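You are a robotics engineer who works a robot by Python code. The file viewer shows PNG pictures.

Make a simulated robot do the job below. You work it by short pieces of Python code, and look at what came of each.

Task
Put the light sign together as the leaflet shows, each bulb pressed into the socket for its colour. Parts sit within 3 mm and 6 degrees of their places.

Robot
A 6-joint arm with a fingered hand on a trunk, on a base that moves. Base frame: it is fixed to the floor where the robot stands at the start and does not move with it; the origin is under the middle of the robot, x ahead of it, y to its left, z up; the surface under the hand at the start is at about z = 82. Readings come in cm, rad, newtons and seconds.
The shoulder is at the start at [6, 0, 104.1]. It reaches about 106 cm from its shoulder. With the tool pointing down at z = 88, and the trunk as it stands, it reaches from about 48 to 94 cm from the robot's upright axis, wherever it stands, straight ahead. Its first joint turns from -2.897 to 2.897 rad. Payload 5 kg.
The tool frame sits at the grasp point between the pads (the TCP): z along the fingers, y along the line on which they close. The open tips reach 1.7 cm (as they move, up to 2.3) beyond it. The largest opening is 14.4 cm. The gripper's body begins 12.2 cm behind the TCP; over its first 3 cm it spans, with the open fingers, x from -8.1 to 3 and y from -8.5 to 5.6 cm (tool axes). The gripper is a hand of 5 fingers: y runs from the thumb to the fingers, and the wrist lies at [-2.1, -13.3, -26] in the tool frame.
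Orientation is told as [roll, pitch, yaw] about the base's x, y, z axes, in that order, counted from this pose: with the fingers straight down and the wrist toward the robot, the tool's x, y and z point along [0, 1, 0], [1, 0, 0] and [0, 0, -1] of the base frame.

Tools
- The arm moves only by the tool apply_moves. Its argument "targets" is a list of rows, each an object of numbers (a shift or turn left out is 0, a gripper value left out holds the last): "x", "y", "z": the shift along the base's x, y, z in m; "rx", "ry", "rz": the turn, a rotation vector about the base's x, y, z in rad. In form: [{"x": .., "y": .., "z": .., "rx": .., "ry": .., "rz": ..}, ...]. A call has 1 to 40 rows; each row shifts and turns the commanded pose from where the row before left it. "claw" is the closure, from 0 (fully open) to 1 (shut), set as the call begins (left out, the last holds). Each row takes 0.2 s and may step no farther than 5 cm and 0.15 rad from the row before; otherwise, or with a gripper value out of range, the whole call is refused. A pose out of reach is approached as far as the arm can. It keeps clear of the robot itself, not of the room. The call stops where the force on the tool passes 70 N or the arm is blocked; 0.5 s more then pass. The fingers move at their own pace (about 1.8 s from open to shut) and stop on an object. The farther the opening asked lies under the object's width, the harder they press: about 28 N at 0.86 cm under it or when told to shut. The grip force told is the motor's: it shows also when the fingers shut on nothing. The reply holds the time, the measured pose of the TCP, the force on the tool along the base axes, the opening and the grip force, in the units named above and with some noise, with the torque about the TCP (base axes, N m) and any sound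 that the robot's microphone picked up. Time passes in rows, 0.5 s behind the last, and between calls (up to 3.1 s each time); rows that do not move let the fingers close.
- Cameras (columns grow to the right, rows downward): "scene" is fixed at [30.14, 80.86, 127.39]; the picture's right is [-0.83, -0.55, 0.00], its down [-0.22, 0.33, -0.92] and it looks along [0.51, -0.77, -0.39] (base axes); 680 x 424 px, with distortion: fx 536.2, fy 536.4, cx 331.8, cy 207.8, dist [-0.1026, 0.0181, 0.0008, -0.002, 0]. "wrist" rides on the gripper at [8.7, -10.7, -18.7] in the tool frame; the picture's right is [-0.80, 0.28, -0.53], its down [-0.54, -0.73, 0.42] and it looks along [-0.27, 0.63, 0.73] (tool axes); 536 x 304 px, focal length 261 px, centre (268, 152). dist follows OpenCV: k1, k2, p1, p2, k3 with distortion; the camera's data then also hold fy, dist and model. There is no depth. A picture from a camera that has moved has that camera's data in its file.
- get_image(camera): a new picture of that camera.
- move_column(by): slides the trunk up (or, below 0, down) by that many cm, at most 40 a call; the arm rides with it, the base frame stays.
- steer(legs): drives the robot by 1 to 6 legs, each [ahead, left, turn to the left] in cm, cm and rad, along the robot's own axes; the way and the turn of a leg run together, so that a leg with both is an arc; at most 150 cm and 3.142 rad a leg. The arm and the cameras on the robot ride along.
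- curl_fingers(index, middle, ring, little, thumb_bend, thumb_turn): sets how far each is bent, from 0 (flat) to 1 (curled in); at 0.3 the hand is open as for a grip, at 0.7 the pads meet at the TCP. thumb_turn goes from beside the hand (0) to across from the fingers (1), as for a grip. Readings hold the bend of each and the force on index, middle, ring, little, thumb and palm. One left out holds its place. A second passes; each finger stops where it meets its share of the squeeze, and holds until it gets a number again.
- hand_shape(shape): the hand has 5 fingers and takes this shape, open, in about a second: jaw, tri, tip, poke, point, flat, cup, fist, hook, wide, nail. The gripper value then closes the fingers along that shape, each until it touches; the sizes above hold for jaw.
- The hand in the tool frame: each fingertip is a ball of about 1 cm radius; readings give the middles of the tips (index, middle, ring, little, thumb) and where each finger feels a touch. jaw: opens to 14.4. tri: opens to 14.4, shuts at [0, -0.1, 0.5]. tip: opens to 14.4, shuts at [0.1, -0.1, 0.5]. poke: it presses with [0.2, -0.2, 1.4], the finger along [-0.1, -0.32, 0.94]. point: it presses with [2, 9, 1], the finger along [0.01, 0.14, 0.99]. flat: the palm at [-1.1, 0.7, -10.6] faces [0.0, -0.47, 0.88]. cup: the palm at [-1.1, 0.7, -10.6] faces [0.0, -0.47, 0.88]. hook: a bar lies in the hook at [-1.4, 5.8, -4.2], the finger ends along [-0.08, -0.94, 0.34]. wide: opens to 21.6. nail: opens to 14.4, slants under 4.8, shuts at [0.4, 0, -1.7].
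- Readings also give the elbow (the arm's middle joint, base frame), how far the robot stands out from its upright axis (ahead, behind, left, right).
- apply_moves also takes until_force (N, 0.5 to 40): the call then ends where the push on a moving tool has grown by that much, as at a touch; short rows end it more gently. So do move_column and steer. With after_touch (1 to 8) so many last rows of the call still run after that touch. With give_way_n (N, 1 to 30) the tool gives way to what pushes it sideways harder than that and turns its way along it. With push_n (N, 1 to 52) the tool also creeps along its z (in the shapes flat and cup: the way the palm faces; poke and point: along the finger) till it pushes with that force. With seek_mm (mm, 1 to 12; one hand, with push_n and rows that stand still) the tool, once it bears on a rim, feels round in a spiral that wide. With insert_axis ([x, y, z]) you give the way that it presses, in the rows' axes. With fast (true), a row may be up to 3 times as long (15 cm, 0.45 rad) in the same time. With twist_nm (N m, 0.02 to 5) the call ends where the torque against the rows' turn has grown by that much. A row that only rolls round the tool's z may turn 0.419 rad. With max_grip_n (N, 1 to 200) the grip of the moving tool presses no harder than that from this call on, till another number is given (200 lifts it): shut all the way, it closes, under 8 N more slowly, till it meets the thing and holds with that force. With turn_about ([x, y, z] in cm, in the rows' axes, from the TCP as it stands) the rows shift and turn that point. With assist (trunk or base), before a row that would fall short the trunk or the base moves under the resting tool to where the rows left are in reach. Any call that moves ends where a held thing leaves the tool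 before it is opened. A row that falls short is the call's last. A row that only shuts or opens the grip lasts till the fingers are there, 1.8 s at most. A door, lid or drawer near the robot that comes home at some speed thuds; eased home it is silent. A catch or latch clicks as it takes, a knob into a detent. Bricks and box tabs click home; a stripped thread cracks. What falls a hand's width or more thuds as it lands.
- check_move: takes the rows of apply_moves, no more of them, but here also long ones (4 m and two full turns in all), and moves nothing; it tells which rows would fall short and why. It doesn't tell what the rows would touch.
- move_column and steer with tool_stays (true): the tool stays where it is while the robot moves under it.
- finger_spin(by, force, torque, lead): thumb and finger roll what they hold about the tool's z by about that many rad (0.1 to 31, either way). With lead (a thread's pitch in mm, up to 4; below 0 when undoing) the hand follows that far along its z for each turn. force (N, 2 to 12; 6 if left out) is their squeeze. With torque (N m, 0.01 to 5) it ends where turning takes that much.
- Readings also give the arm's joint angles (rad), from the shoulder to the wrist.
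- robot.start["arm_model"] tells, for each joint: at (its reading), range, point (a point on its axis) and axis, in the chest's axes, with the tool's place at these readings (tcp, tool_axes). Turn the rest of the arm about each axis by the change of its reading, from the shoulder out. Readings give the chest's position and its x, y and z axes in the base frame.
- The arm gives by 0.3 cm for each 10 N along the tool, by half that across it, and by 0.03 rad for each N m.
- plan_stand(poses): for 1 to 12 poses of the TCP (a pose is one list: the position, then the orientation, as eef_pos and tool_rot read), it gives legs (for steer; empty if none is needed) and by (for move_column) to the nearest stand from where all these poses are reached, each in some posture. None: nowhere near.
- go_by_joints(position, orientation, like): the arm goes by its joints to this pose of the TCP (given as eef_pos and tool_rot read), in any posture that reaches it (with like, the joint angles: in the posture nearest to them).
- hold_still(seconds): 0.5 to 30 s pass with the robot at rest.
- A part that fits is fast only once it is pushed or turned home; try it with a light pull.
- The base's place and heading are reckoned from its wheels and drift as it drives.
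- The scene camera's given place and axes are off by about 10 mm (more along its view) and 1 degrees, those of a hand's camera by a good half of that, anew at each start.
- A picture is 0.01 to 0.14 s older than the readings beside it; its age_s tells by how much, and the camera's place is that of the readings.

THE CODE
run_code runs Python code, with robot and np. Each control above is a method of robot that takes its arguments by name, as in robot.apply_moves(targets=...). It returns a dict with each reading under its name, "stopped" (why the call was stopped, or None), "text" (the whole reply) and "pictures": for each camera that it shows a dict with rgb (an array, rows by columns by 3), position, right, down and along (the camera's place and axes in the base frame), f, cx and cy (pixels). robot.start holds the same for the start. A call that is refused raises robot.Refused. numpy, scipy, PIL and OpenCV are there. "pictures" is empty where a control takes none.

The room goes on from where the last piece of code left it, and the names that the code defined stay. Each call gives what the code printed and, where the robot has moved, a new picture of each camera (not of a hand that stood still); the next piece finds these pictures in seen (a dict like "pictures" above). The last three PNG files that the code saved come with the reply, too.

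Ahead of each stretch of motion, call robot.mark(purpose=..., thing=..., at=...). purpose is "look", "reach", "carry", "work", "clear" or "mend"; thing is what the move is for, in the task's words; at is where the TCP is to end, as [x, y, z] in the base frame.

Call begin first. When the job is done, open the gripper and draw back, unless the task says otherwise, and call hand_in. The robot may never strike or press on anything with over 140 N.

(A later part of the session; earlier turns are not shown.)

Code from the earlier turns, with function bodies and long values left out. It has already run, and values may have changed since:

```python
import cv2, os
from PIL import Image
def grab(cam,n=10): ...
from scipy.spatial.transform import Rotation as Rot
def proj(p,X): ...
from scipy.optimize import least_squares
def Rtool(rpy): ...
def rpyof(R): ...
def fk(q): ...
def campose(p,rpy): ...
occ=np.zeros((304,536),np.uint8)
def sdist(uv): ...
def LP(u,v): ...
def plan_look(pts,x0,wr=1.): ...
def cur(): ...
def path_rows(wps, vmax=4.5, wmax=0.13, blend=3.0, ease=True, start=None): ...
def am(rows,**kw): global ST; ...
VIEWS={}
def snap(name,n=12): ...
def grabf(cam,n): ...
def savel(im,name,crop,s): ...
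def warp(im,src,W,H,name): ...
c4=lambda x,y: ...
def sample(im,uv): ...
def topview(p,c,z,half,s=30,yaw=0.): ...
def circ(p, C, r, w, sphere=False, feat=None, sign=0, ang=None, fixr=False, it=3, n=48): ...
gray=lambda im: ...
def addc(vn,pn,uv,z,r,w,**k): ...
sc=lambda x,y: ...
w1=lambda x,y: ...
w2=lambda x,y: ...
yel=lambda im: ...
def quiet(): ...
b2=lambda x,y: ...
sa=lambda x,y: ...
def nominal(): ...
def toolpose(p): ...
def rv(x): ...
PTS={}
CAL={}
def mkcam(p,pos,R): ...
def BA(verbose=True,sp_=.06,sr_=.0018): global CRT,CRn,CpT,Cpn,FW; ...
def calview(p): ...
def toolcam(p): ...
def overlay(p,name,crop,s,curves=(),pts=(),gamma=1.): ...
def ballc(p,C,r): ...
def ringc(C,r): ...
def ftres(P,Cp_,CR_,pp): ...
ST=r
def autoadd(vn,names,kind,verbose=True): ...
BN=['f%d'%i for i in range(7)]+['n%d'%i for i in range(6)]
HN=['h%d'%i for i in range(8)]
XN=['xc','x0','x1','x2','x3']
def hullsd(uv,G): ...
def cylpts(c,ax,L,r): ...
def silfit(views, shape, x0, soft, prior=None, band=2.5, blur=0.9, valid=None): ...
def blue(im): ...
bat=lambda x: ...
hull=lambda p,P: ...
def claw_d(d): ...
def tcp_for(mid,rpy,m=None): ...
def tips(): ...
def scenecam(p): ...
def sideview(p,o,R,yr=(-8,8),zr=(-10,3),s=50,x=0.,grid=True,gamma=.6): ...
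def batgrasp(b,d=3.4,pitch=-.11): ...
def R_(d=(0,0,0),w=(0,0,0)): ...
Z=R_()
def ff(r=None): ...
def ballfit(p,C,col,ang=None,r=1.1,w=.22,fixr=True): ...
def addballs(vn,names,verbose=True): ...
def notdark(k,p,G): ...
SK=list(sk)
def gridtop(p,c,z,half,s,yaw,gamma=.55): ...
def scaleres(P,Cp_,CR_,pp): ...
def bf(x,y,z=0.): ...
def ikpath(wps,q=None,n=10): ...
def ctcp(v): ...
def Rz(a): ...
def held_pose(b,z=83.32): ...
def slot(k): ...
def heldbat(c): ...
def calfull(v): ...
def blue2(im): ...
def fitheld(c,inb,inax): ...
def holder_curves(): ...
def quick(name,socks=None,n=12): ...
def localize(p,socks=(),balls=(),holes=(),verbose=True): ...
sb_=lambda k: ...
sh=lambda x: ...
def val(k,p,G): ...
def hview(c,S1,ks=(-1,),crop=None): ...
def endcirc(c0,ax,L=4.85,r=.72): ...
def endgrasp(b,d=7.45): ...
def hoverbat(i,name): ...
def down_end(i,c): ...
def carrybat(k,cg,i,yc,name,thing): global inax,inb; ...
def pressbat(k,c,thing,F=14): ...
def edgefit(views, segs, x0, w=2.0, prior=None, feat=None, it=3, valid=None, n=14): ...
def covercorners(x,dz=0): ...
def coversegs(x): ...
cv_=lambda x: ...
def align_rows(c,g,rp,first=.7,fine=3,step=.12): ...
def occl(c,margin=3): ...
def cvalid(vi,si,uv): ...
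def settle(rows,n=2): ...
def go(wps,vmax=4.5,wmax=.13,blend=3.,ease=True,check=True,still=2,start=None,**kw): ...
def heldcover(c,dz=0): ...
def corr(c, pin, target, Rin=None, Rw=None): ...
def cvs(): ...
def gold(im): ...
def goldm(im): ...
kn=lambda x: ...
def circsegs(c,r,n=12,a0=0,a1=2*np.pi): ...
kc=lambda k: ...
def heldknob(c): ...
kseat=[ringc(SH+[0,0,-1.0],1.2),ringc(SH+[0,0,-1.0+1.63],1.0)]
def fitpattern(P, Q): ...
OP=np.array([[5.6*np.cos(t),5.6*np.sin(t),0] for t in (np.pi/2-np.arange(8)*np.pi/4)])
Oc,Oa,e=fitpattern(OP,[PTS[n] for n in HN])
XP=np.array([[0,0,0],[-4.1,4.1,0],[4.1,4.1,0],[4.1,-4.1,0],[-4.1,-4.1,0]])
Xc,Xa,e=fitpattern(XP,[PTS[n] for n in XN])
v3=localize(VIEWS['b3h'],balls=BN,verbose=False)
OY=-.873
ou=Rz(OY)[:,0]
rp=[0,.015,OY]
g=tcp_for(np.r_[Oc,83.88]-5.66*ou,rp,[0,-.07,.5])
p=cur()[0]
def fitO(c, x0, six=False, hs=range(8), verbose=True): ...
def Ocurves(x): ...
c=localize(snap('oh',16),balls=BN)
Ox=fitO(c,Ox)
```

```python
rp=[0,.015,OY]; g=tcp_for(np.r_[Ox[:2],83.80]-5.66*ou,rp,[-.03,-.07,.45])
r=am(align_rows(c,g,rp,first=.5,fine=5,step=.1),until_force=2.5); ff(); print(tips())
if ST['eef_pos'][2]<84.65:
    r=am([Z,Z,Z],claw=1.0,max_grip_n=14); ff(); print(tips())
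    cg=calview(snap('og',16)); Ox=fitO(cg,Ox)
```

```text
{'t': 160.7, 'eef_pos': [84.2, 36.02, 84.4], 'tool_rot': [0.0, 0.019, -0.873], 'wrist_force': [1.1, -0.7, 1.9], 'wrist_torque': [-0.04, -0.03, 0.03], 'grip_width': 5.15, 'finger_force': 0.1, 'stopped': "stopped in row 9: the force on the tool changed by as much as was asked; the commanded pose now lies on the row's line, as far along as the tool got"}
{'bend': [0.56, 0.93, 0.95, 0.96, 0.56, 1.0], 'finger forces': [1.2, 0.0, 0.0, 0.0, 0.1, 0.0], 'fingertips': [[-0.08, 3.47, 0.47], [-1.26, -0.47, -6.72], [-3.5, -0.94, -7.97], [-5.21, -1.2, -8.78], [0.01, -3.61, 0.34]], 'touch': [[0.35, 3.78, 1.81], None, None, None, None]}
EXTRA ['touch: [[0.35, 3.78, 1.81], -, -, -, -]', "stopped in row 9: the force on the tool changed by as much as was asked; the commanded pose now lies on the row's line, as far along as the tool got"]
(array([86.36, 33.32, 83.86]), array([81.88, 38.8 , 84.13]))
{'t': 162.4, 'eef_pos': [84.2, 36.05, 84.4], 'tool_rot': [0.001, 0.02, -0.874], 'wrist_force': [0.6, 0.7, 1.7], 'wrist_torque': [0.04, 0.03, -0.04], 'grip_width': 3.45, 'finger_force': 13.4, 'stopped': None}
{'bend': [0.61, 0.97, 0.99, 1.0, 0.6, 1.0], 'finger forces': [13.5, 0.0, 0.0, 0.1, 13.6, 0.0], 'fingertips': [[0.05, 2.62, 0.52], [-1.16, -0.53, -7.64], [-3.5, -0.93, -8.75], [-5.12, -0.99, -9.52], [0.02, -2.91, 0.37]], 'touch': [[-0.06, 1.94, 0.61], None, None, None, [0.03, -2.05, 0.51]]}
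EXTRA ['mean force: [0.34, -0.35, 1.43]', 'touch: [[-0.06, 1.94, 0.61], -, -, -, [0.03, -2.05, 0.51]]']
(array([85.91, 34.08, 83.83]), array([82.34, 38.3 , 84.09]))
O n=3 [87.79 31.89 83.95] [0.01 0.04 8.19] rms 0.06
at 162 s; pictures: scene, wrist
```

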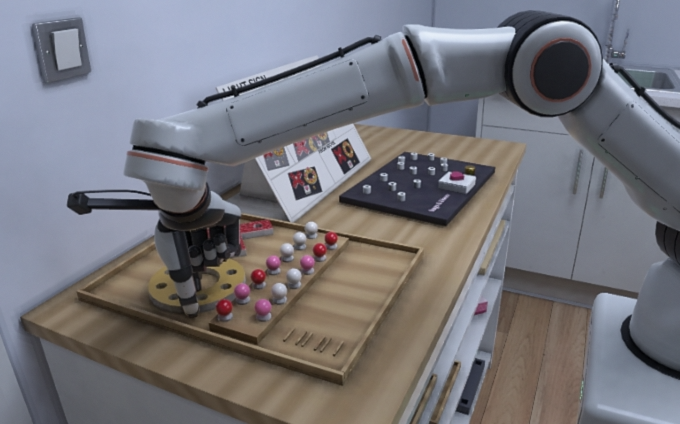

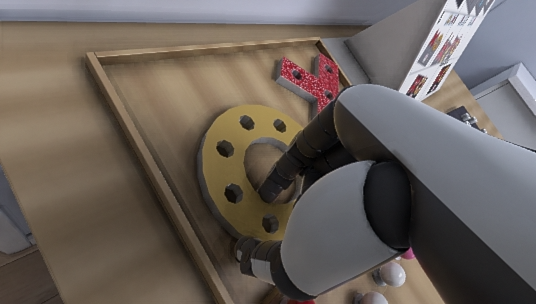

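```python
def inhand(c,x): return c['Rt'].T@(x[:3]-c['tcp']), c['Rt'].T@rv(x[3:])
def worldpose(c,pin,Rin): return np.r_[c['tcp']+c['Rt']@pin,Rot.from_matrix(c['Rt']@Rin).as_rotvec()]
oin,oRin=inhand(cg,Ox); print(oin)
robot.mark(purpose='carry',thing='letter O',at=[75.2,-29.1,85.8])
r=am([R_([0,0,s]) for s in (.4,.9,1.4,1.6,1.2,.5)]+[Z,Z]); ff()
c=calview(snap('ol',16)); S1=grab('scene',8); x0=worldpose(c,oin,oRin); x=fitO(c,x0,six=True); print(x0[:3],x0[3:]*57.3)
overlay(c,'a.png',(140,90,340,304),5,Ocurves(x),[],.9)
overlay(scenecam(S1),'b.png',(130,200,280,320),7,Ocurves(x),[],.9)
```

```text
[0.09 5.54 0.34]
{'t': 164.3, 'eef_pos': [84.39, 36.08, 90.53], 'tool_rot': [-0.001, 0.013, -0.875], 'wrist_force': [0.7, 0.0, -1.2], 'wrist_torque': [0.03, 0.02, -0.03], 'grip_width': 3.39, 'finger_force': 13.4, 'stopped': None}
{'bend': [0.61, 1.0, 1.0, 1.0, 0.61, 1.0], 'finger forces': [13.1, 0.1, 0.0, 0.0, 13.0, 0.0], 'fingertips': [[0.05, 2.62, 0.52], [-1.13, -0.36, -8.37], [-3.5, -0.72, -9.23], [-5.16, -0.84, -9.95], [0.02, -2.91, 0.37]], 'touch': [[0.04, 1.92, 0.64], None, None, None, [-0.09, -2.1, 0.56]]}
EXTRA ['mean force: [-0.21, -0.13, -0.99]', 'touch: [[0.04, 1.92, 0.64], -, -, -, [-0.09, -2.1, 0.56]]']
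O n=3 [87.99 31.83 90.14] [-0.95 -0.31  8.25] rms 0.01
[88.   31.85 90.16] [-0.3  -0.12  8.17]
at 164 s; pictures: scene, wrist, a.png, b.png
```

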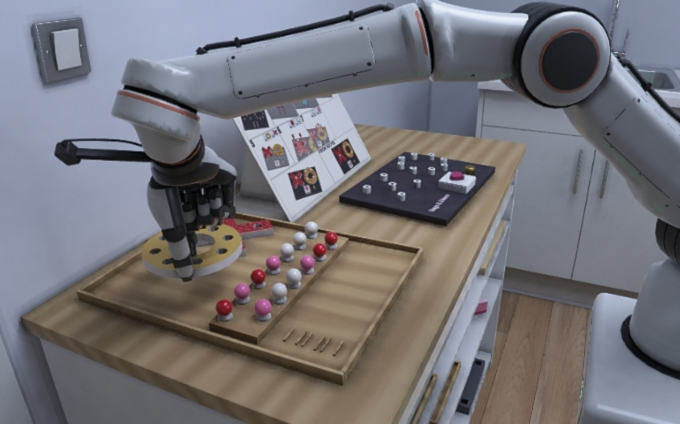

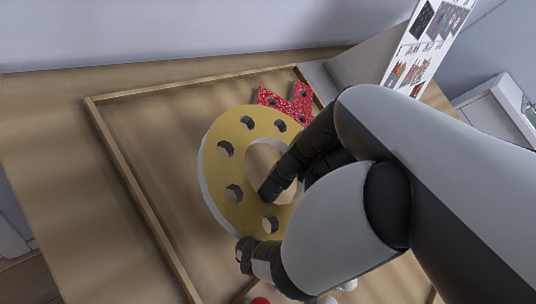

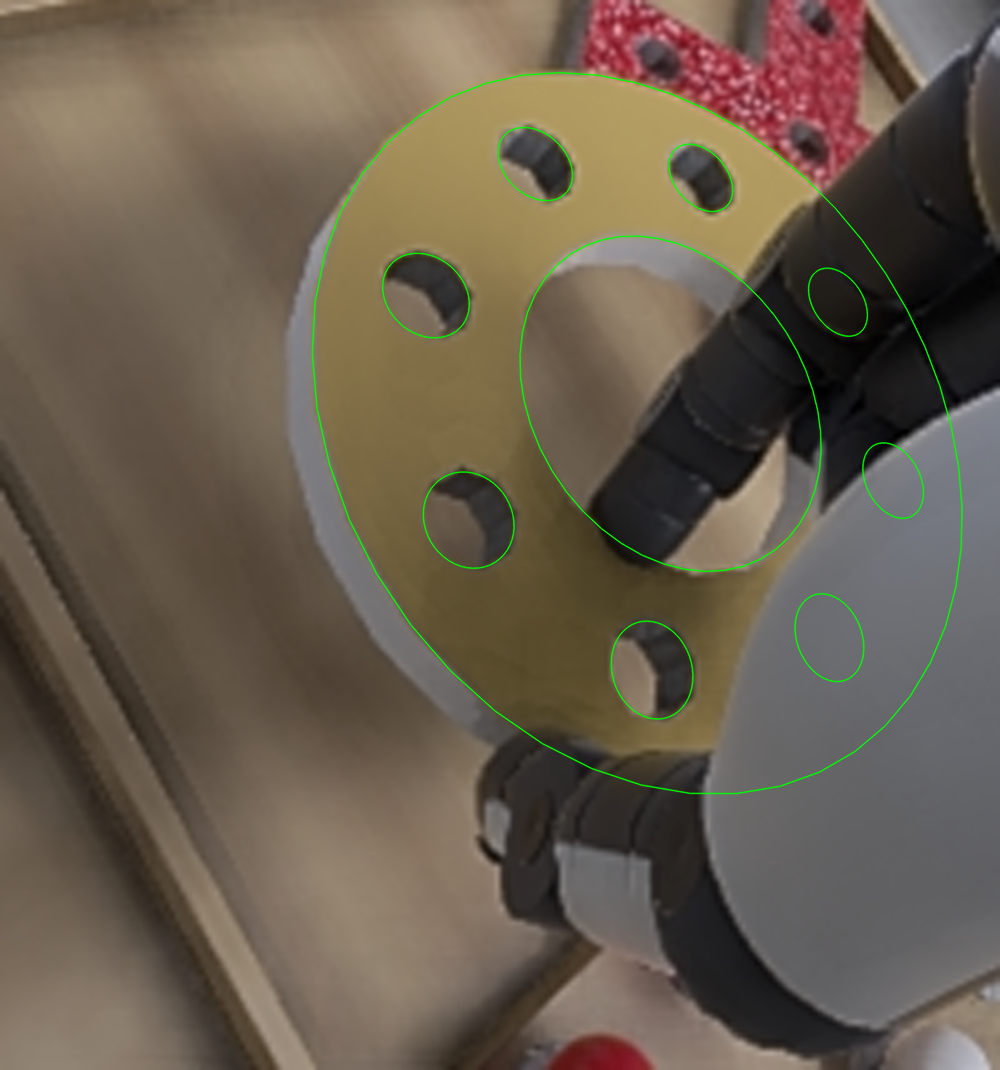

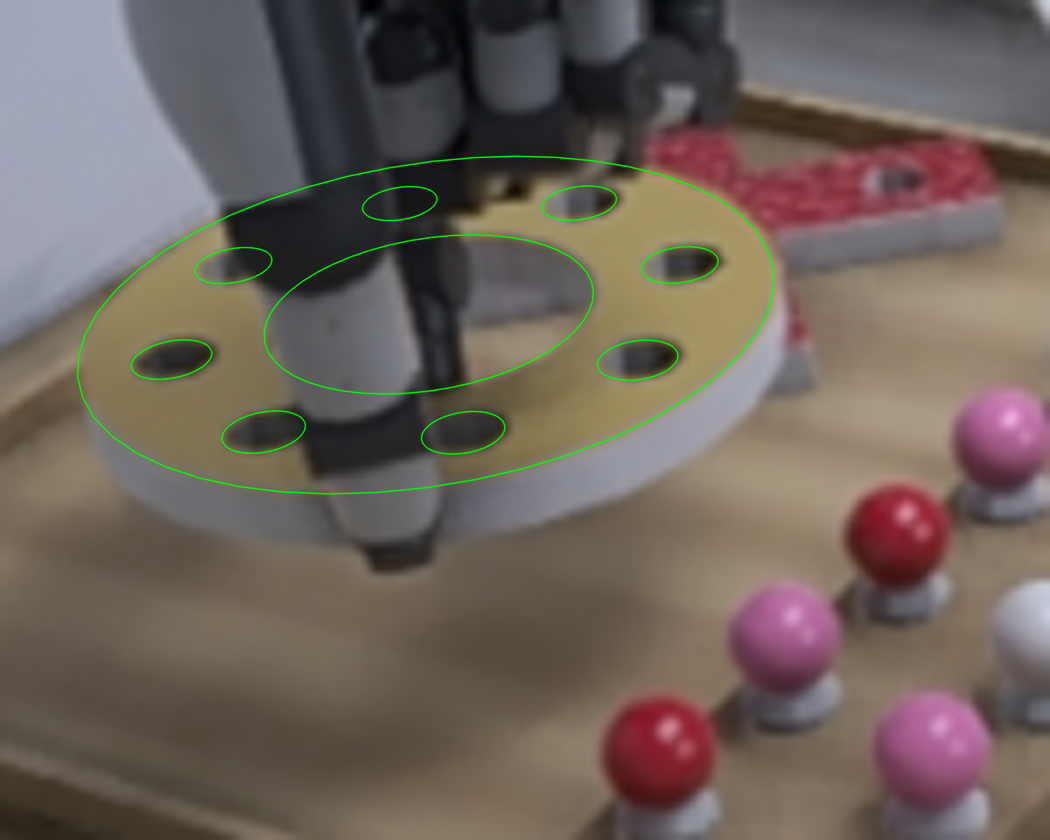

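```python
OS_=[n for n in SK if n[0]=='O']; Ocen=np.mean([PTS[n] for n in OS_],0); print(Ocen)
ang={'OW':90,'ONW':45,'ON':0,'ONE':-45,'OE':-90,'OSE':-135,'OS':180,'OSW':135}
_,OBa,e=fitpattern([[5.6*np.cos(np.radians(ang[n])),5.6*np.sin(np.radians(ang[n]))] for n in OS_],[PTS[n] for n in OS_]); print(OBa,e)
Oseat=np.r_[Ocen[:2],85.33]; Rg=Rz(OBa)@oRin.T; tg=Oseat+[0,0,2.1]-Rg@oin; print(tg,rpyof(Rg))
r=go([([76.5,17,90.8],None),(tg+[0,6,2.5],Rg),(tg,Rg)],blend=4,vmax=4.); ff()
c=localize(snap('op',20),SK[:5]); x0=worldpose(c,oin,oRin); x=fitO(c,x0,six=True); print(x0[:3],x0[3:]*57.3,Oseat); S1=grab('scene',8)
overlay(c,'a.png',(140,90,340,304),5,Ocurves(x0),[],.8)
```

```text
[ 78.28 -33.85  85.42]
0.023058525755892668 0.010970708934229911
[ 75.19 -29.26  87.88] [ 0.    0.02 -0.99]
{'t': 169.4, 'eef_pos': [74.84, -29.22, 87.91], 'tool_rot': [-0.001, 0.026, -0.989], 'wrist_force': [-0.1, -0.3, -1.2], 'wrist_torque': [0.01, 0.06, -0.02], 'grip_width': 3.41, 'finger_force': 13.8, 'stopped': None}
{'bend': [0.6, 1.0, 1.0, 1.0, 0.61, 1.0], 'finger forces': [13.3, 0.0, 0.0, 0.0, 13.0, 0.1], 'fingertips': [[0.09, 2.68, 0.63], [-1.19, -0.28, -8.37], [-3.65, -0.6, -9.28], [-5.16, -0.84, -9.95], [-0.03, -2.86, 0.44]], 'touch': [[-0.08, 1.98, 0.64], None, None, None, [-0.12, -1.95, 0.44]]}
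EXTRA ['mean force: [-0.1, -0.06, -0.84]', 'touch: [[-0.08, 1.98, 0.64], -, -, -, [-0.12, -1.95, 0.44]]']
loc n=3 d [0.04 0.03 0.02] [ 0.17 -0.1   0.18] rms 0.05 tcp [ 74.94 -29.19  87.94]
O n=3 [ 78.27 -33.74  87.33] [0.82 1.33 3.51] rms 0.02
[ 78.06 -33.76  87.45] [0.31 0.21 1.62] [ 78.28 -33.85  85.33]
at 169 s; pictures: scene, wrist, a.png
```

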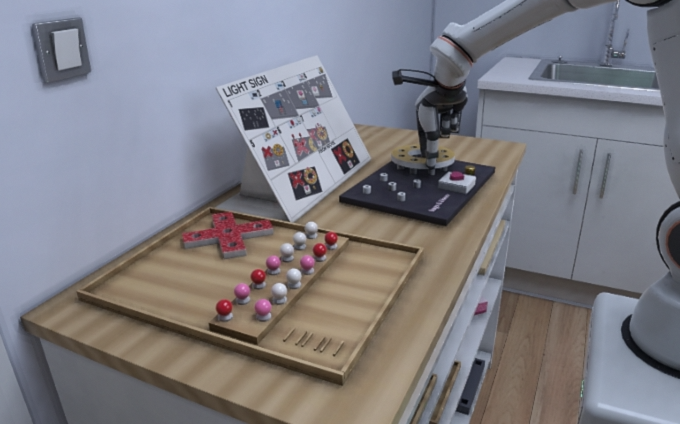

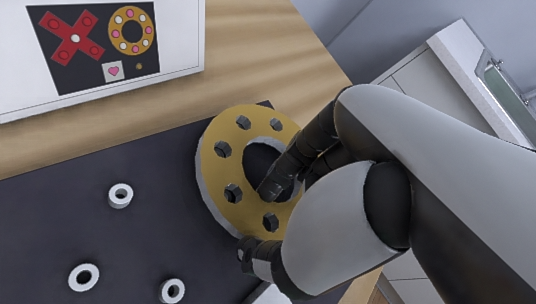

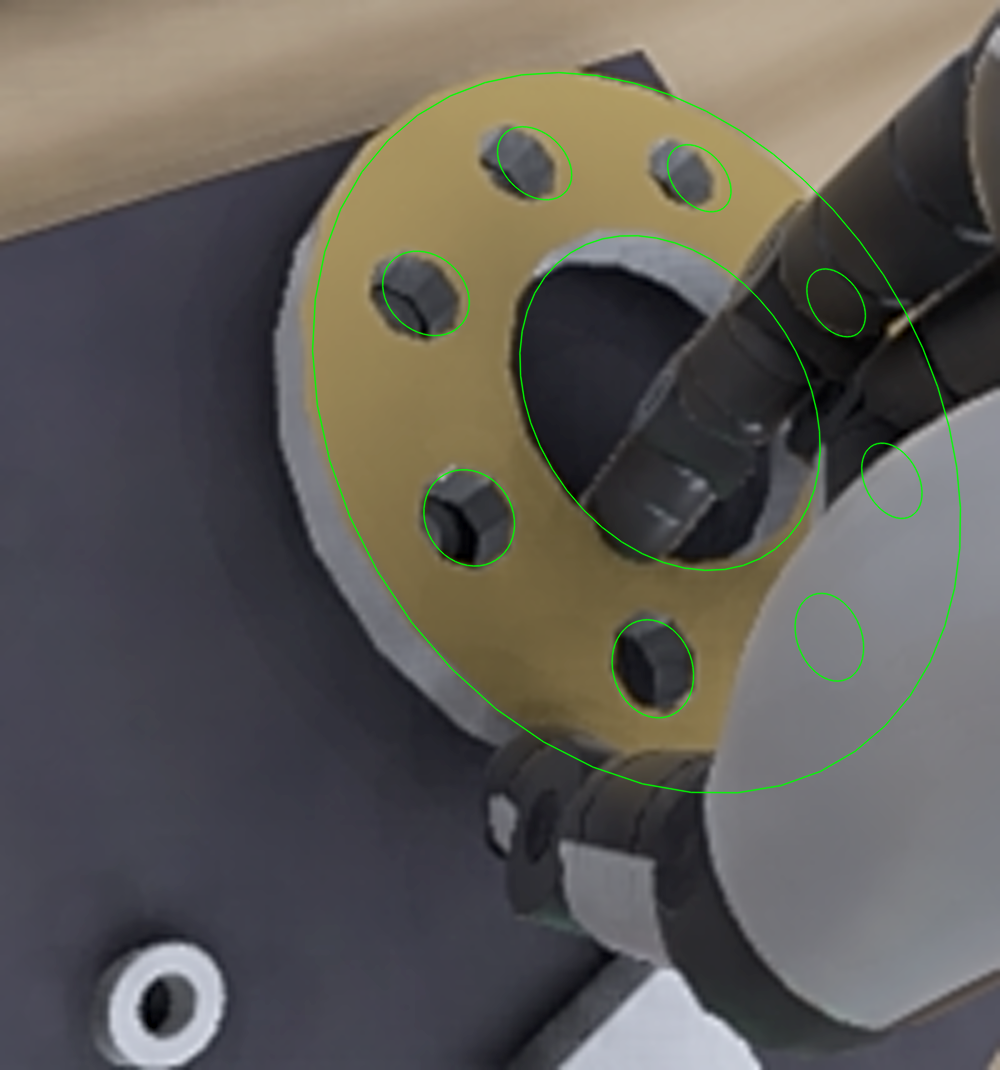

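```python
def curvefit(views,curves,x0,feat,valid,sg,w=2.0,it=4,thr=.3):
    # curves(x)->list of closed Nx3 polylines; edge points found across them
    x=np.array(x0,float);x00=x.copy()
    for k in range(it):
        data=[];C=curves(x);P=np.vstack([q[:-1] for q in C]);Pn=np.vstack([np.roll(q[:-1],-1,0) for q in C]);Pp=np.vstack([np.roll(q[:-1],1,0) for q in C])
        for vi,p in enumerate(views):
            im=feat(p['rgb'].astype(np.float32));uv=proj(p,P);t=proj(p,Pn)-proj(p,Pp);nn=np.c_[-t[:,1],t[:,0]];nn/=np.linalg.norm(nn,axis=1,keepdims=True)
            ww=w*(1.6 if k==0 else 1);s=np.linspace(-ww,ww,41);pr=sample(im,uv[:,None,:]+s[None,:,None]*nn[:,None,:]);g=np.abs(np.gradient(pr,axis=1))/(s[1]-s[0])
            g=cv2.GaussianBlur(g.astype(np.float32),(9,1),2.);j=g.argmax(1);gm=g.max(1);ok=(j>0)&(j<40)&valid(vi,uv)
            ok&=gm>thr*np.percentile(gm[ok],80)
            data.append((p,ok,(uv+s[j][:,None]*nn)[ok],nn[ok]))
        def f(y):
            P=np.vstack([q[:-1] for q in curves(y)])
            return np.concatenate([((proj(p,P[ok])-e)*nn).sum(1)/.4 for p,ok,e,nn in data]+[(y-x00)/sg])
        s_=least_squares(f,x,loss='cauchy',f_scale=1.,x_scale=np.minimum(sg,.1));x=s_.x
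    cov=np.sqrt(np.diag(np.linalg.inv(s_.jac.T@s_.jac)))
    return x,float(np.median(np.abs(s_.fun))*.4),[int(d[1].sum()) for d in data],cov
def handmask(uv,d=None):
    # True where the wrist picture is free of the hand, by dark/grey finger test done by polygons
    m=occ.copy()
    cv2.fillPoly(m,[np.array([(228,304),(228,250),(236,232),(285,232),(285,304)]),np.array([(252,190),(262,165),(290,135),(310,165),(285,195),(268,208)])],1)
    m=cv2.dilate(m,np.ones((5,5),np.uint8));u=np.round(uv).astype(int)
    ins=(u[:,0]>3)&(u[:,0]<532)&(u[:,1]>3)&(u[:,1]<300);u=np.clip(u,0,[535,303]);return ins&(m[u[:,1],u[:,0]]==0)
yel2=lambda im:(im[...,0]+im[...,1]-2*im[...,2])
def Ocur(x):
    R=rv(x[3:6]);return [x[:3]+ringc([0,0,0],r)@R.T for r in (7.62,3.6)]+[x[:3]+ringc(P,.87)[::2]@R.T for P in OP]
def sval(uv): return ~((uv[:,0]>415)&(uv[:,0]<441))
def fitO2(c,x0,S=None):
    vs=[c]+([scenecam(S)] if S else [])
    x,e,n,cov=curvefit(vs,Ocur,x0,yel2,lambda vi,uv:handmask(uv) if vi==0 else sval(uv),np.array([1,1,.3,.05,.05,.1]))
    print('O',x[:3],x[3:]*57.3,'e %.2f'%e,n,cov[:3],cov[3:]*57.3);return x
print('at grip'); xg=fitO2(cg,Ox)
x=fitO2(c,x); x2=fitO2(c,x,S1)
overlay(c,'a.png',(160,90,320,260),6,Ocurves(x),[],.8); overlay(scenecam(S1),'b.png',(380,135,470,185),14,Ocurves(x),[],.8)
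```

```text
at grip
O [87.82 31.86 83.93] [-0.31  0.41  8.17] e 0.26 [134] [0.02 0.04 0.06] [0.31 0.35 0.16]
O [ 78.27 -33.73  87.32] [1.01 1.17 3.64] e 0.21 [141] [0.02 0.05 0.06] [0.25 0.33 0.16]
O [ 78.25 -33.67  87.4 ] [1.21 1.11 3.51] e 0.29 [141, 128] [0.01 0.02 0.02] [0.19 0.15 0.13]
at 169 s; pictures: a.png, b.png
```

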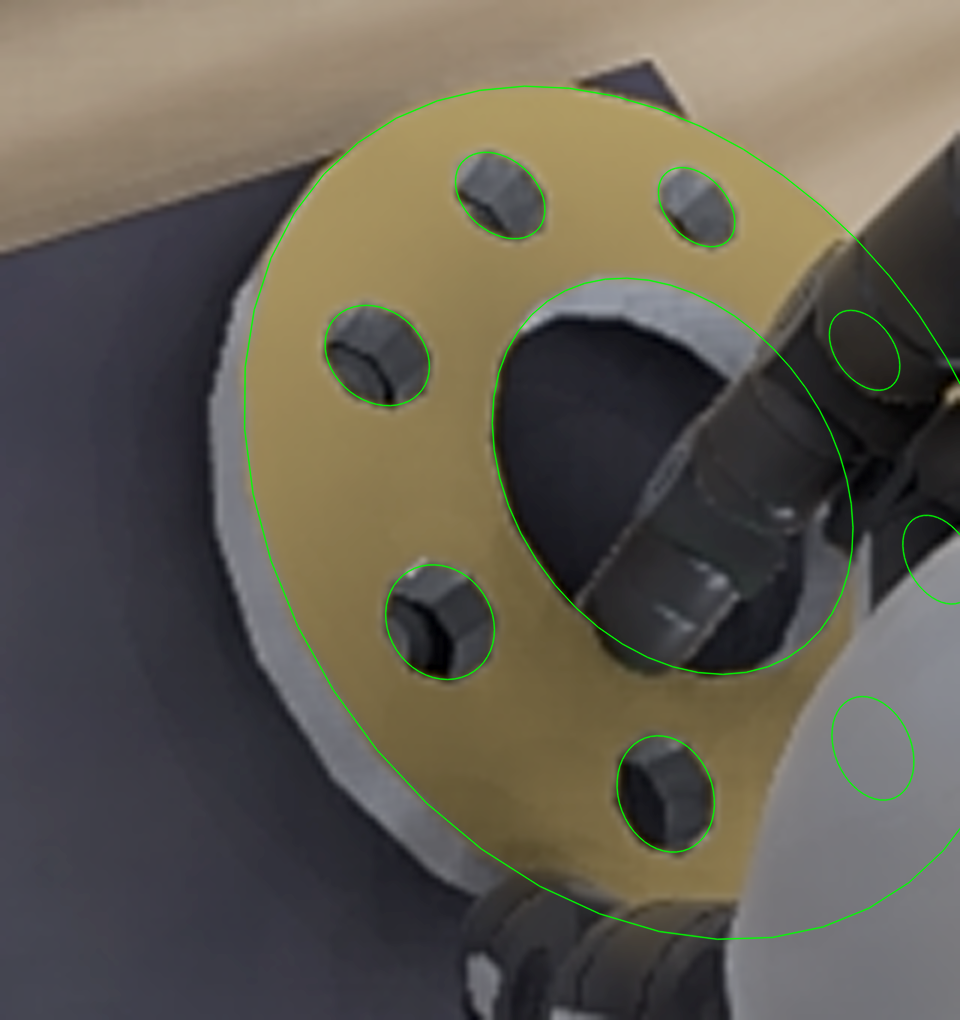

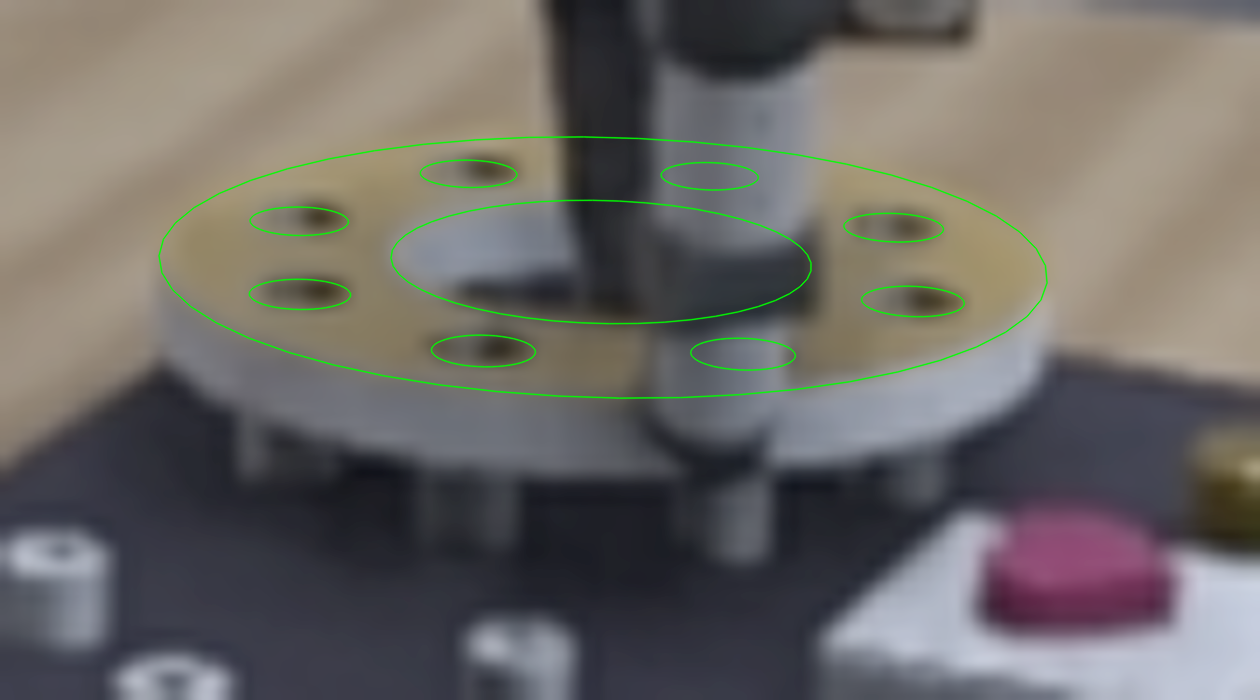

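```python
xm=(x+x2)/2; oin,oRin=inhand(c,xm)
d,w=corr(c,oin,Oseat,oRin,Rz(OBa)); print(d,w)
dz=d[2]+1.72
r=am([R_([d[0]/2,d[1]/2,dz/2],w/2)]*2+[Z,Z])
c=localize(snap('oq',16),SK[:5]); S1=grab('scene',8); x=fitO2(c,worldpose(c,oin,oRin)); x2=fitO2(c,x,S1); print(Oseat,OBa*57.3)
```

```text
[ 0.19 -0.01 -2.18] [-0.02 -0.02 -0.04]
{'t': 170.4, 'eef_pos': [75.3, -29.23, 87.48], 'tool_rot': [0.006, -0.002, -1.029], 'wrist_force': [-0.4, 0.9, -0.9], 'wrist_torque': [0.06, 0.04, -0.05], 'grip_width': 3.41, 'finger_force': 13.6, 'stopped': None}
loc n=2 d [-0.02  0.02  0.05] [ 0.33 -0.27 -0.18] rms 0.09 tcp [ 75.14 -29.25  87.48]
O [ 78.26 -33.97  86.99] [ 0.04 -0.22  0.83] e 0.21 [140] [0.01 0.04 0.06] [0.25 0.32 0.14]
O [ 78.25 -33.91  87.1 ] [-0.04  0.16  0.83] e 0.28 [140, 140] [0.01 0.02 0.02] [0.16 0.17 0.12]
[ 78.28 -33.85  85.33] 1.3212535258126499
at 170 s; pictures: scene, wrist
```

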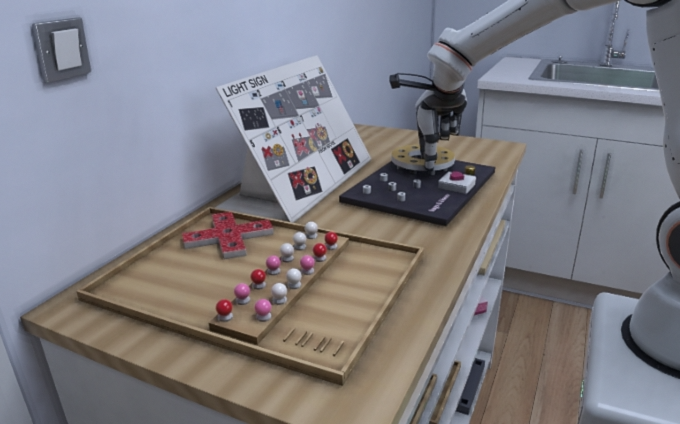

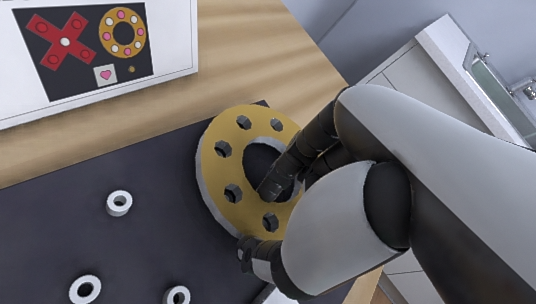

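```python
xm=(x+x2)/2; oin,oRin=inhand(c,xm); d,w=corr(c,oin,Oseat,oRin,Rz(OBa)); print(d,w)
robot.mark(purpose='work',thing='letter O',at=(c['tcp']+d).tolist())
r=am([R_([d[0]*.7,d[1]*.7,-.03],w*.75),R_([0,0,-.08])]+[R_([0,0,-.12])]*15,until_force=4); ff()
c=localize(snap('or',16),SK[:5]); S1=grab('scene',8); x=fitO2(c,worldpose(c,oin,oRin)); x2=fitO2(c,x,S1)
overlay(c,'a.png',(160,90,320,260),6,Ocurves(x),[],.8)
```

```text
[-0.02  0.06 -1.72] [-0.    0.    0.01]
{'t': 172.2, 'eef_pos': [75.33, -29.38, 87.16], 'tool_rot': [0.006, -0.002, -1.029], 'wrist_force': [0.4, 1.1, 0.0], 'wrist_torque': [0.08, 0.01, 0.03], 'grip_width': 3.52, 'finger_force': 14.4, 'stopped': "stopped in row 6: the force on the tool changed by as much as was asked; the commanded pose now lies on the row's line, as far along as the tool got"}
{'bend': [0.6, 1.0, 1.0, 1.0, 0.6, 1.0], 'finger forces': [12.8, 0.0, 0.0, 0.0, 13.3, 0.1], 'fingertips': [[0.09, 2.68, 0.63], [-1.19, -0.28, -8.37], [-3.65, -0.6, -9.28], [-5.16, -0.84, -9.95], [-0.03, -2.79, 0.36]], 'touch': [[0.16, 2.02, 0.54], None, None, None, [0.06, -1.95, 0.5]]}
EXTRA ['touch: [[0.16, 2.02, 0.54], -, -, -, [0.06, -1.95, 0.5]]', "stopped in row 6: the force on the tool changed by as much as was asked; the commanded pose now lies on the row's line, as far along as the tool got"]
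loc n=2 d [-0.03  0.03  0.01] [ 0.11 -0.04  0.29] rms 0.03 tcp [ 75.21 -29.26  87.19]
O [ 78.24 -34.    86.74] [ 0.09  0.05 -0.97] e 0.23 [137] [0.01 0.05 0.06] [0.27 0.35 0.15]
O [ 78.23 -33.98  86.78] [ 0.01  0.21 -1.04] e 0.25 [137, 135] [0.01 0.02 0.02] [0.17 0.16 0.11]
at 172 s; pictures: scene, wrist, a.png
```

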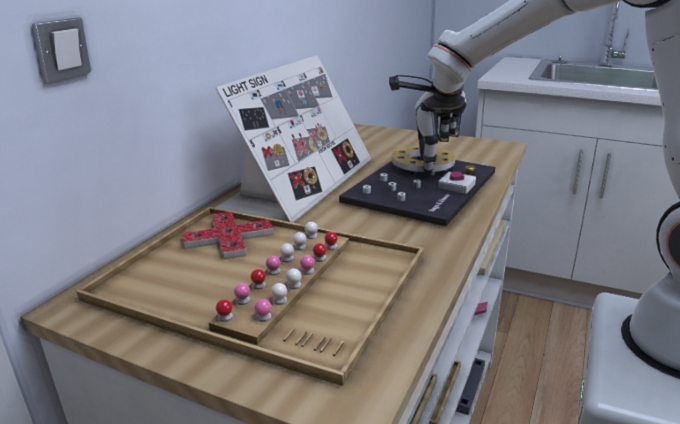

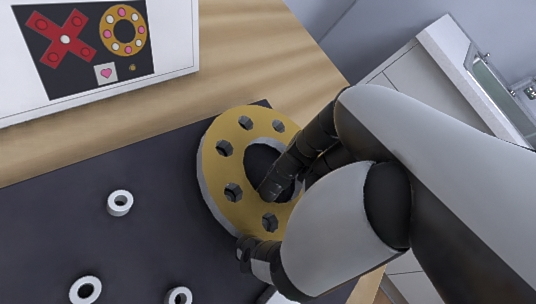

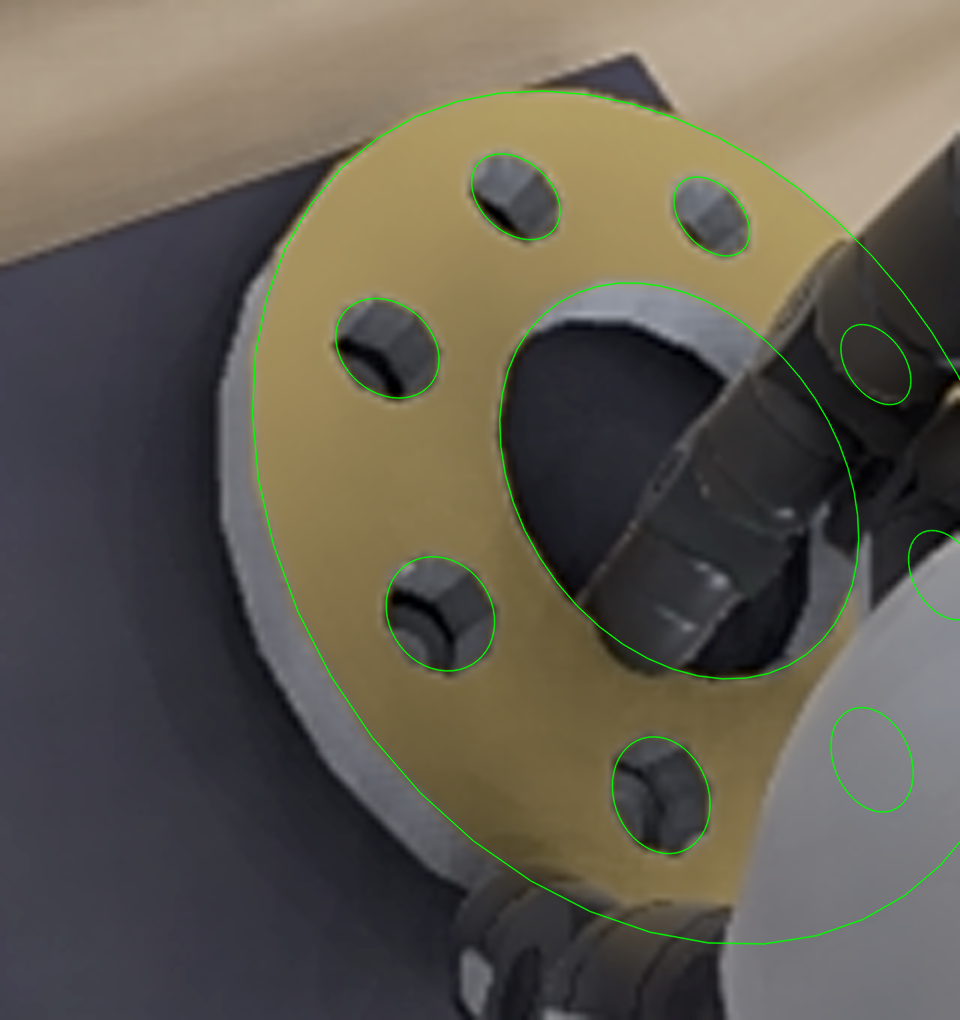

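```python
xm=(x+x2)/2; oin,oRin=inhand(c,xm); d,w=corr(c,oin,Oseat,oRin,Rz(OBa)); print(d,w)
r=am([R_([d[0]/3,d[1]/3,.01],w/3)]*3+[Z,Z]); ff()
c=localize(snap('os',16),SK[:5]); S1=grab('scene',8); x=fitO2(c,worldpose(c,oin,oRin)); x2=fitO2(c,x,S1)
overlay(c,'a.png',(160,90,320,260),6,Ocurves(x),[],.8)
```

```text
[-0.15  0.01 -1.44] [-0.   -0.    0.04]
{'t': 173.2, 'eef_pos': [75.1, -29.18, 87.09], 'tool_rot': [0.006, -0.003, -0.983], 'wrist_force': [-0.5, 1.1, -0.9], 'wrist_torque': [0.08, 0.02, 0.0], 'grip_width': 3.52, 'finger_force': 13.4, 'stopped': None}
{'bend': [0.6, 1.0, 1.0, 1.0, 0.6, 1.0], 'finger forces': [13.0, 0.0, 0.0, 0.1, 13.1, 0.0], 'fingertips': [[0.09, 2.68, 0.63], [-1.19, -0.28, -8.37], [-3.65, -0.6, -9.28], [-5.16, -0.84, -9.95], [0.07, -2.72, 0.4]], 'touch': [[0.04, 2.04, 0.59], None, None, None, [0.07, -1.95, 0.46]]}
EXTRA ['mean force: [-0.32, 0.41, -0.8]', 'touch: [[0.04, 2.04, 0.59], -, -, -, [0.07, -1.95, 0.46]]']
loc n=3 d [-0.01 -0.09  0.04] [ 0.09 -0.11  0.42] rms 0.08 tcp [ 75.07 -29.28  87.15]
O [ 78.3  -33.9   86.65] [0.41 0.43 1.44] e 0.24 [137] [0.02 0.04 0.06] [0.26 0.31 0.15]
O [ 78.3  -33.89  86.66] [0.41 0.4  1.46] e 0.29 [137, 134] [0.01 0.02 0.02] [0.17 0.16 0.12]
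at 173 s; pictures: scene, wrist, a.png
```

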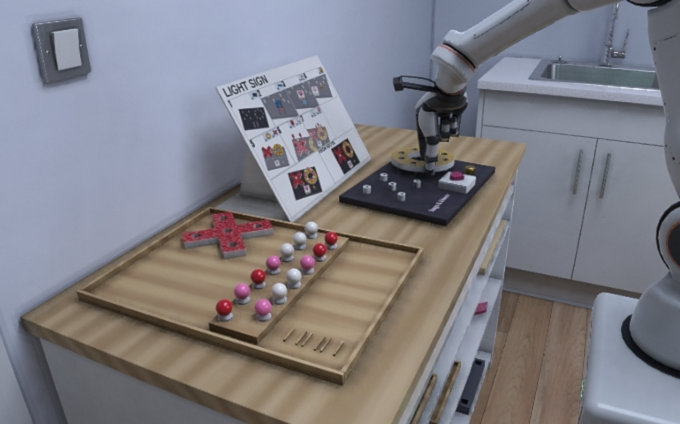

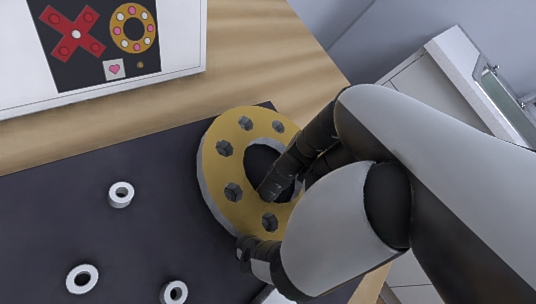

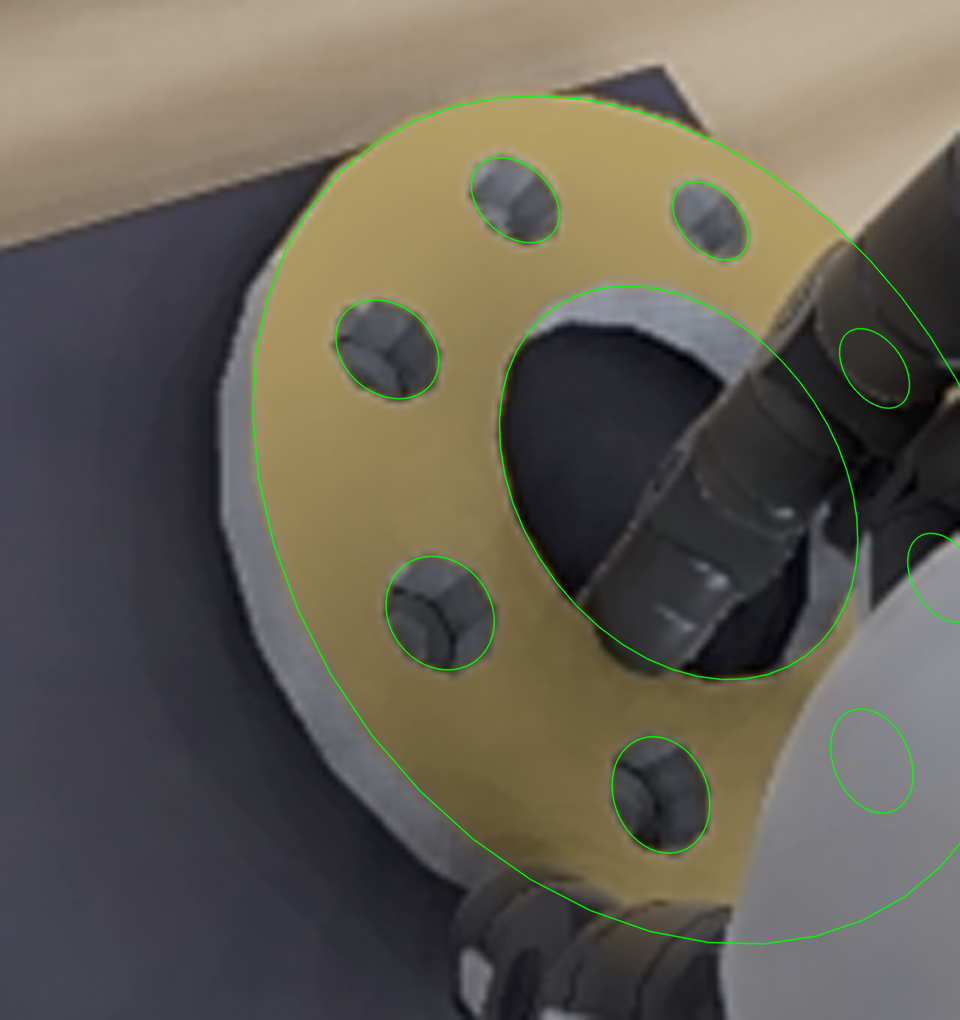

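```python
r=am([R_([0,0,-.13])]*12,until_force=6); ff()
c=localize(snap('ot',16),SK[:5]); S1=grab('scene',8); oin,oRin=inhand(c,x) if 0 else (oin,oRin); x=fitO2(c,worldpose(c,oin,oRin)); x2=fitO2(c,x,S1)
overlay(c,'a.png',(160,90,320,260),6,Ocurves(x),[],.8)
```

```text
{'t': 175.8, 'eef_pos': [75.13, -29.1, 85.71], 'tool_rot': [0.008, -0.003, -0.983], 'wrist_force': [-0.1, -0.3, 1.9], 'wrist_torque': [0.03, 0.04, -0.03], 'grip_width': 3.51, 'finger_force': 14.0, 'stopped': None}
{'bend': [0.6, 1.0, 1.0, 1.0, 0.6, 1.0], 'finger forces': [13.8, 0.1, 0.0, 0.1, 13.4, 0.0], 'fingertips': [[-0.02, 2.67, 0.59], [-1.19, -0.28, -8.37], [-3.65, -0.6, -9.28], [-5.16, -0.84, -9.95], [0.03, -2.81, 0.39]], 'touch': [[-0.01, 2.02, 0.53], None, None, None, [0.04, -2.08, 0.38]]}
EXTRA ['touch: [[-0.01, 2.02, 0.53], -, -, -, [0.04, -2.08, 0.38]]']
loc n=3 d [-0.05 -0.11  0.04] [ 0.2  -0.29  0.47] rms 0.08 tcp [ 75.06 -29.26  85.77]
O [ 78.3  -33.89  85.31] [-0.21 -0.01  1.82] e 0.24 [137] [0.02 0.04 0.06] [0.29 0.33 0.14]
O [ 78.28 -33.84  85.37] [ 0.02 -0.04  1.73] e 0.30 [137, 157] [0.01 0.02 0.02] [0.18 0.16 0.12]
at 176 s; pictures: scene, wrist, a.png
```

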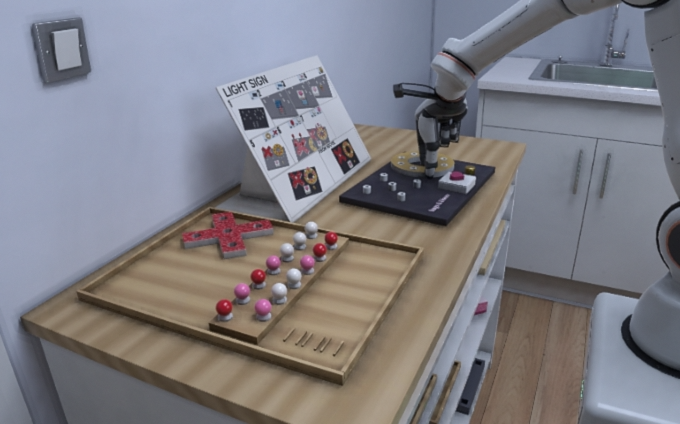

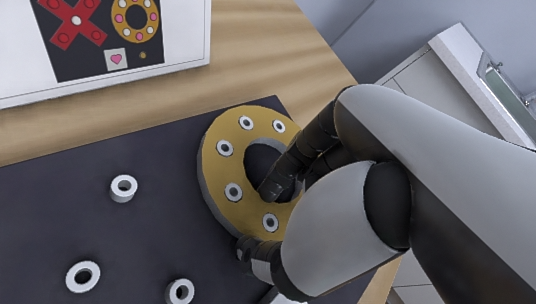

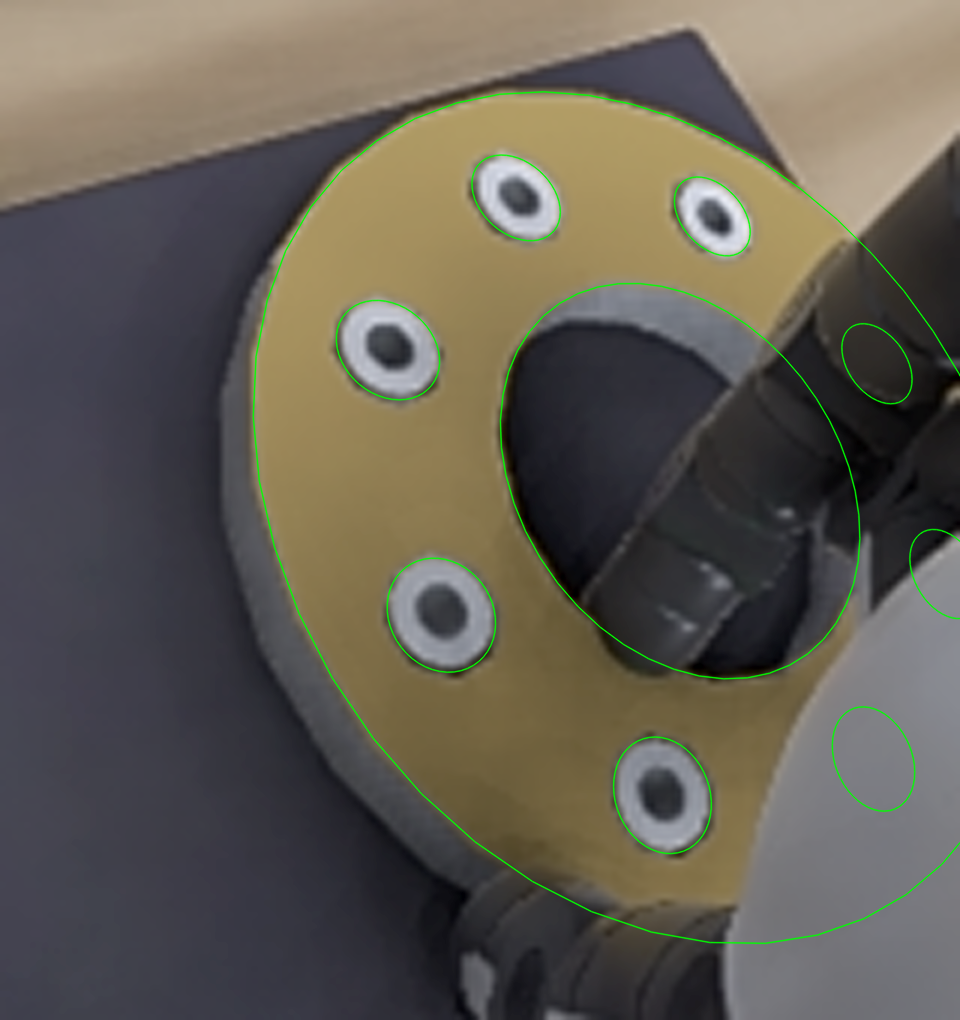

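```python
r=am([R_([0,0,-.1])]*4,until_force=7); ff()
robot.mark(purpose='clear',thing='letter O',at=(cur()[0]+[0,0,4]).tolist())
r=am([R_([0,0,.1]),Z,R_([0,0,1.2]),R_([0,0,2.5])],claw=claw_d(7.0)); ff()
c=localize(snap('ou',16),SK); x=fitO2(c,np.r_[Oseat,0,0,OBa])
overlay(c,'a.png',(130,90,320,280),5,[],[],.8)
```

```text
{'t': 177.4, 'eef_pos': [75.14, -29.08, 85.69], 'tool_rot': [0.009, -0.004, -0.985], 'wrist_force': [0.2, -0.3, 0.7], 'wrist_torque': [0.06, 0.02, -0.03], 'grip_width': 3.58, 'finger_force': 14.0, 'stopped': "stopped in row 4: the force on the tool changed by as much as was asked; the commanded pose now lies on the row's line, as far along as the tool got"}
{'bend': [0.6, 1.0, 1.0, 1.0, 0.6, 1.0], 'finger forces': [13.7, 0.0, 0.0, 0.0, 13.8, 0.0], 'fingertips': [[-0.01, 2.7, 0.46], [-1.19, -0.28, -8.37], [-3.65, -0.6, -9.28], [-5.16, -0.84, -9.95], [0.03, -2.81, 0.39]], 'touch': [[-0.04, 2.02, 0.46], None, None, None, [0.03, -1.95, 0.48]]}
EXTRA ['touch: [[-0.04, 2.02, 0.46], -, -, -, [0.03, -1.95, 0.48]]', "stopped in row 4: the force on the tool changed by as much as was asked; the commanded pose now lies on the row's line, as far along as the tool got"]
{'t': 178.6, 'eef_pos': [75.29, -29.18, 89.53], 'tool_rot': [0.01, -0.005, -0.982], 'wrist_force': [0.1, 0.4, -0.6], 'wrist_torque': [0.01, 0.01, -0.02], 'grip_width': 4.81, 'finger_force': 0.0, 'stopped': None}
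{'bend': [0.56, 0.96, 0.98, 0.99, 0.57, 1.0], 'finger forces': [0.1, 0.0, 0.0, 0.0, 0.0, 0.1], 'fingertips': [[-0.05, 3.36, 0.63], [-1.32, -0.4, -7.36], [-3.6, -0.86, -8.61], [-5.16, -1.05, -9.45], [0.02, -3.47, 0.46]]}
loc n=9 d [-0.09 -0.01  0.07] [ 0.65 -0.51 -0.46] rms 0.31 tcp [ 75.14 -29.23  89.64]
O [ 78.29 -33.84  85.4 ] [0.11 0.29 1.72] e 0.22 [155] [0.01 0.04 0.06] [0.3  0.35 0.13]
at 179 s; pictures: scene, wrist, a.png
```

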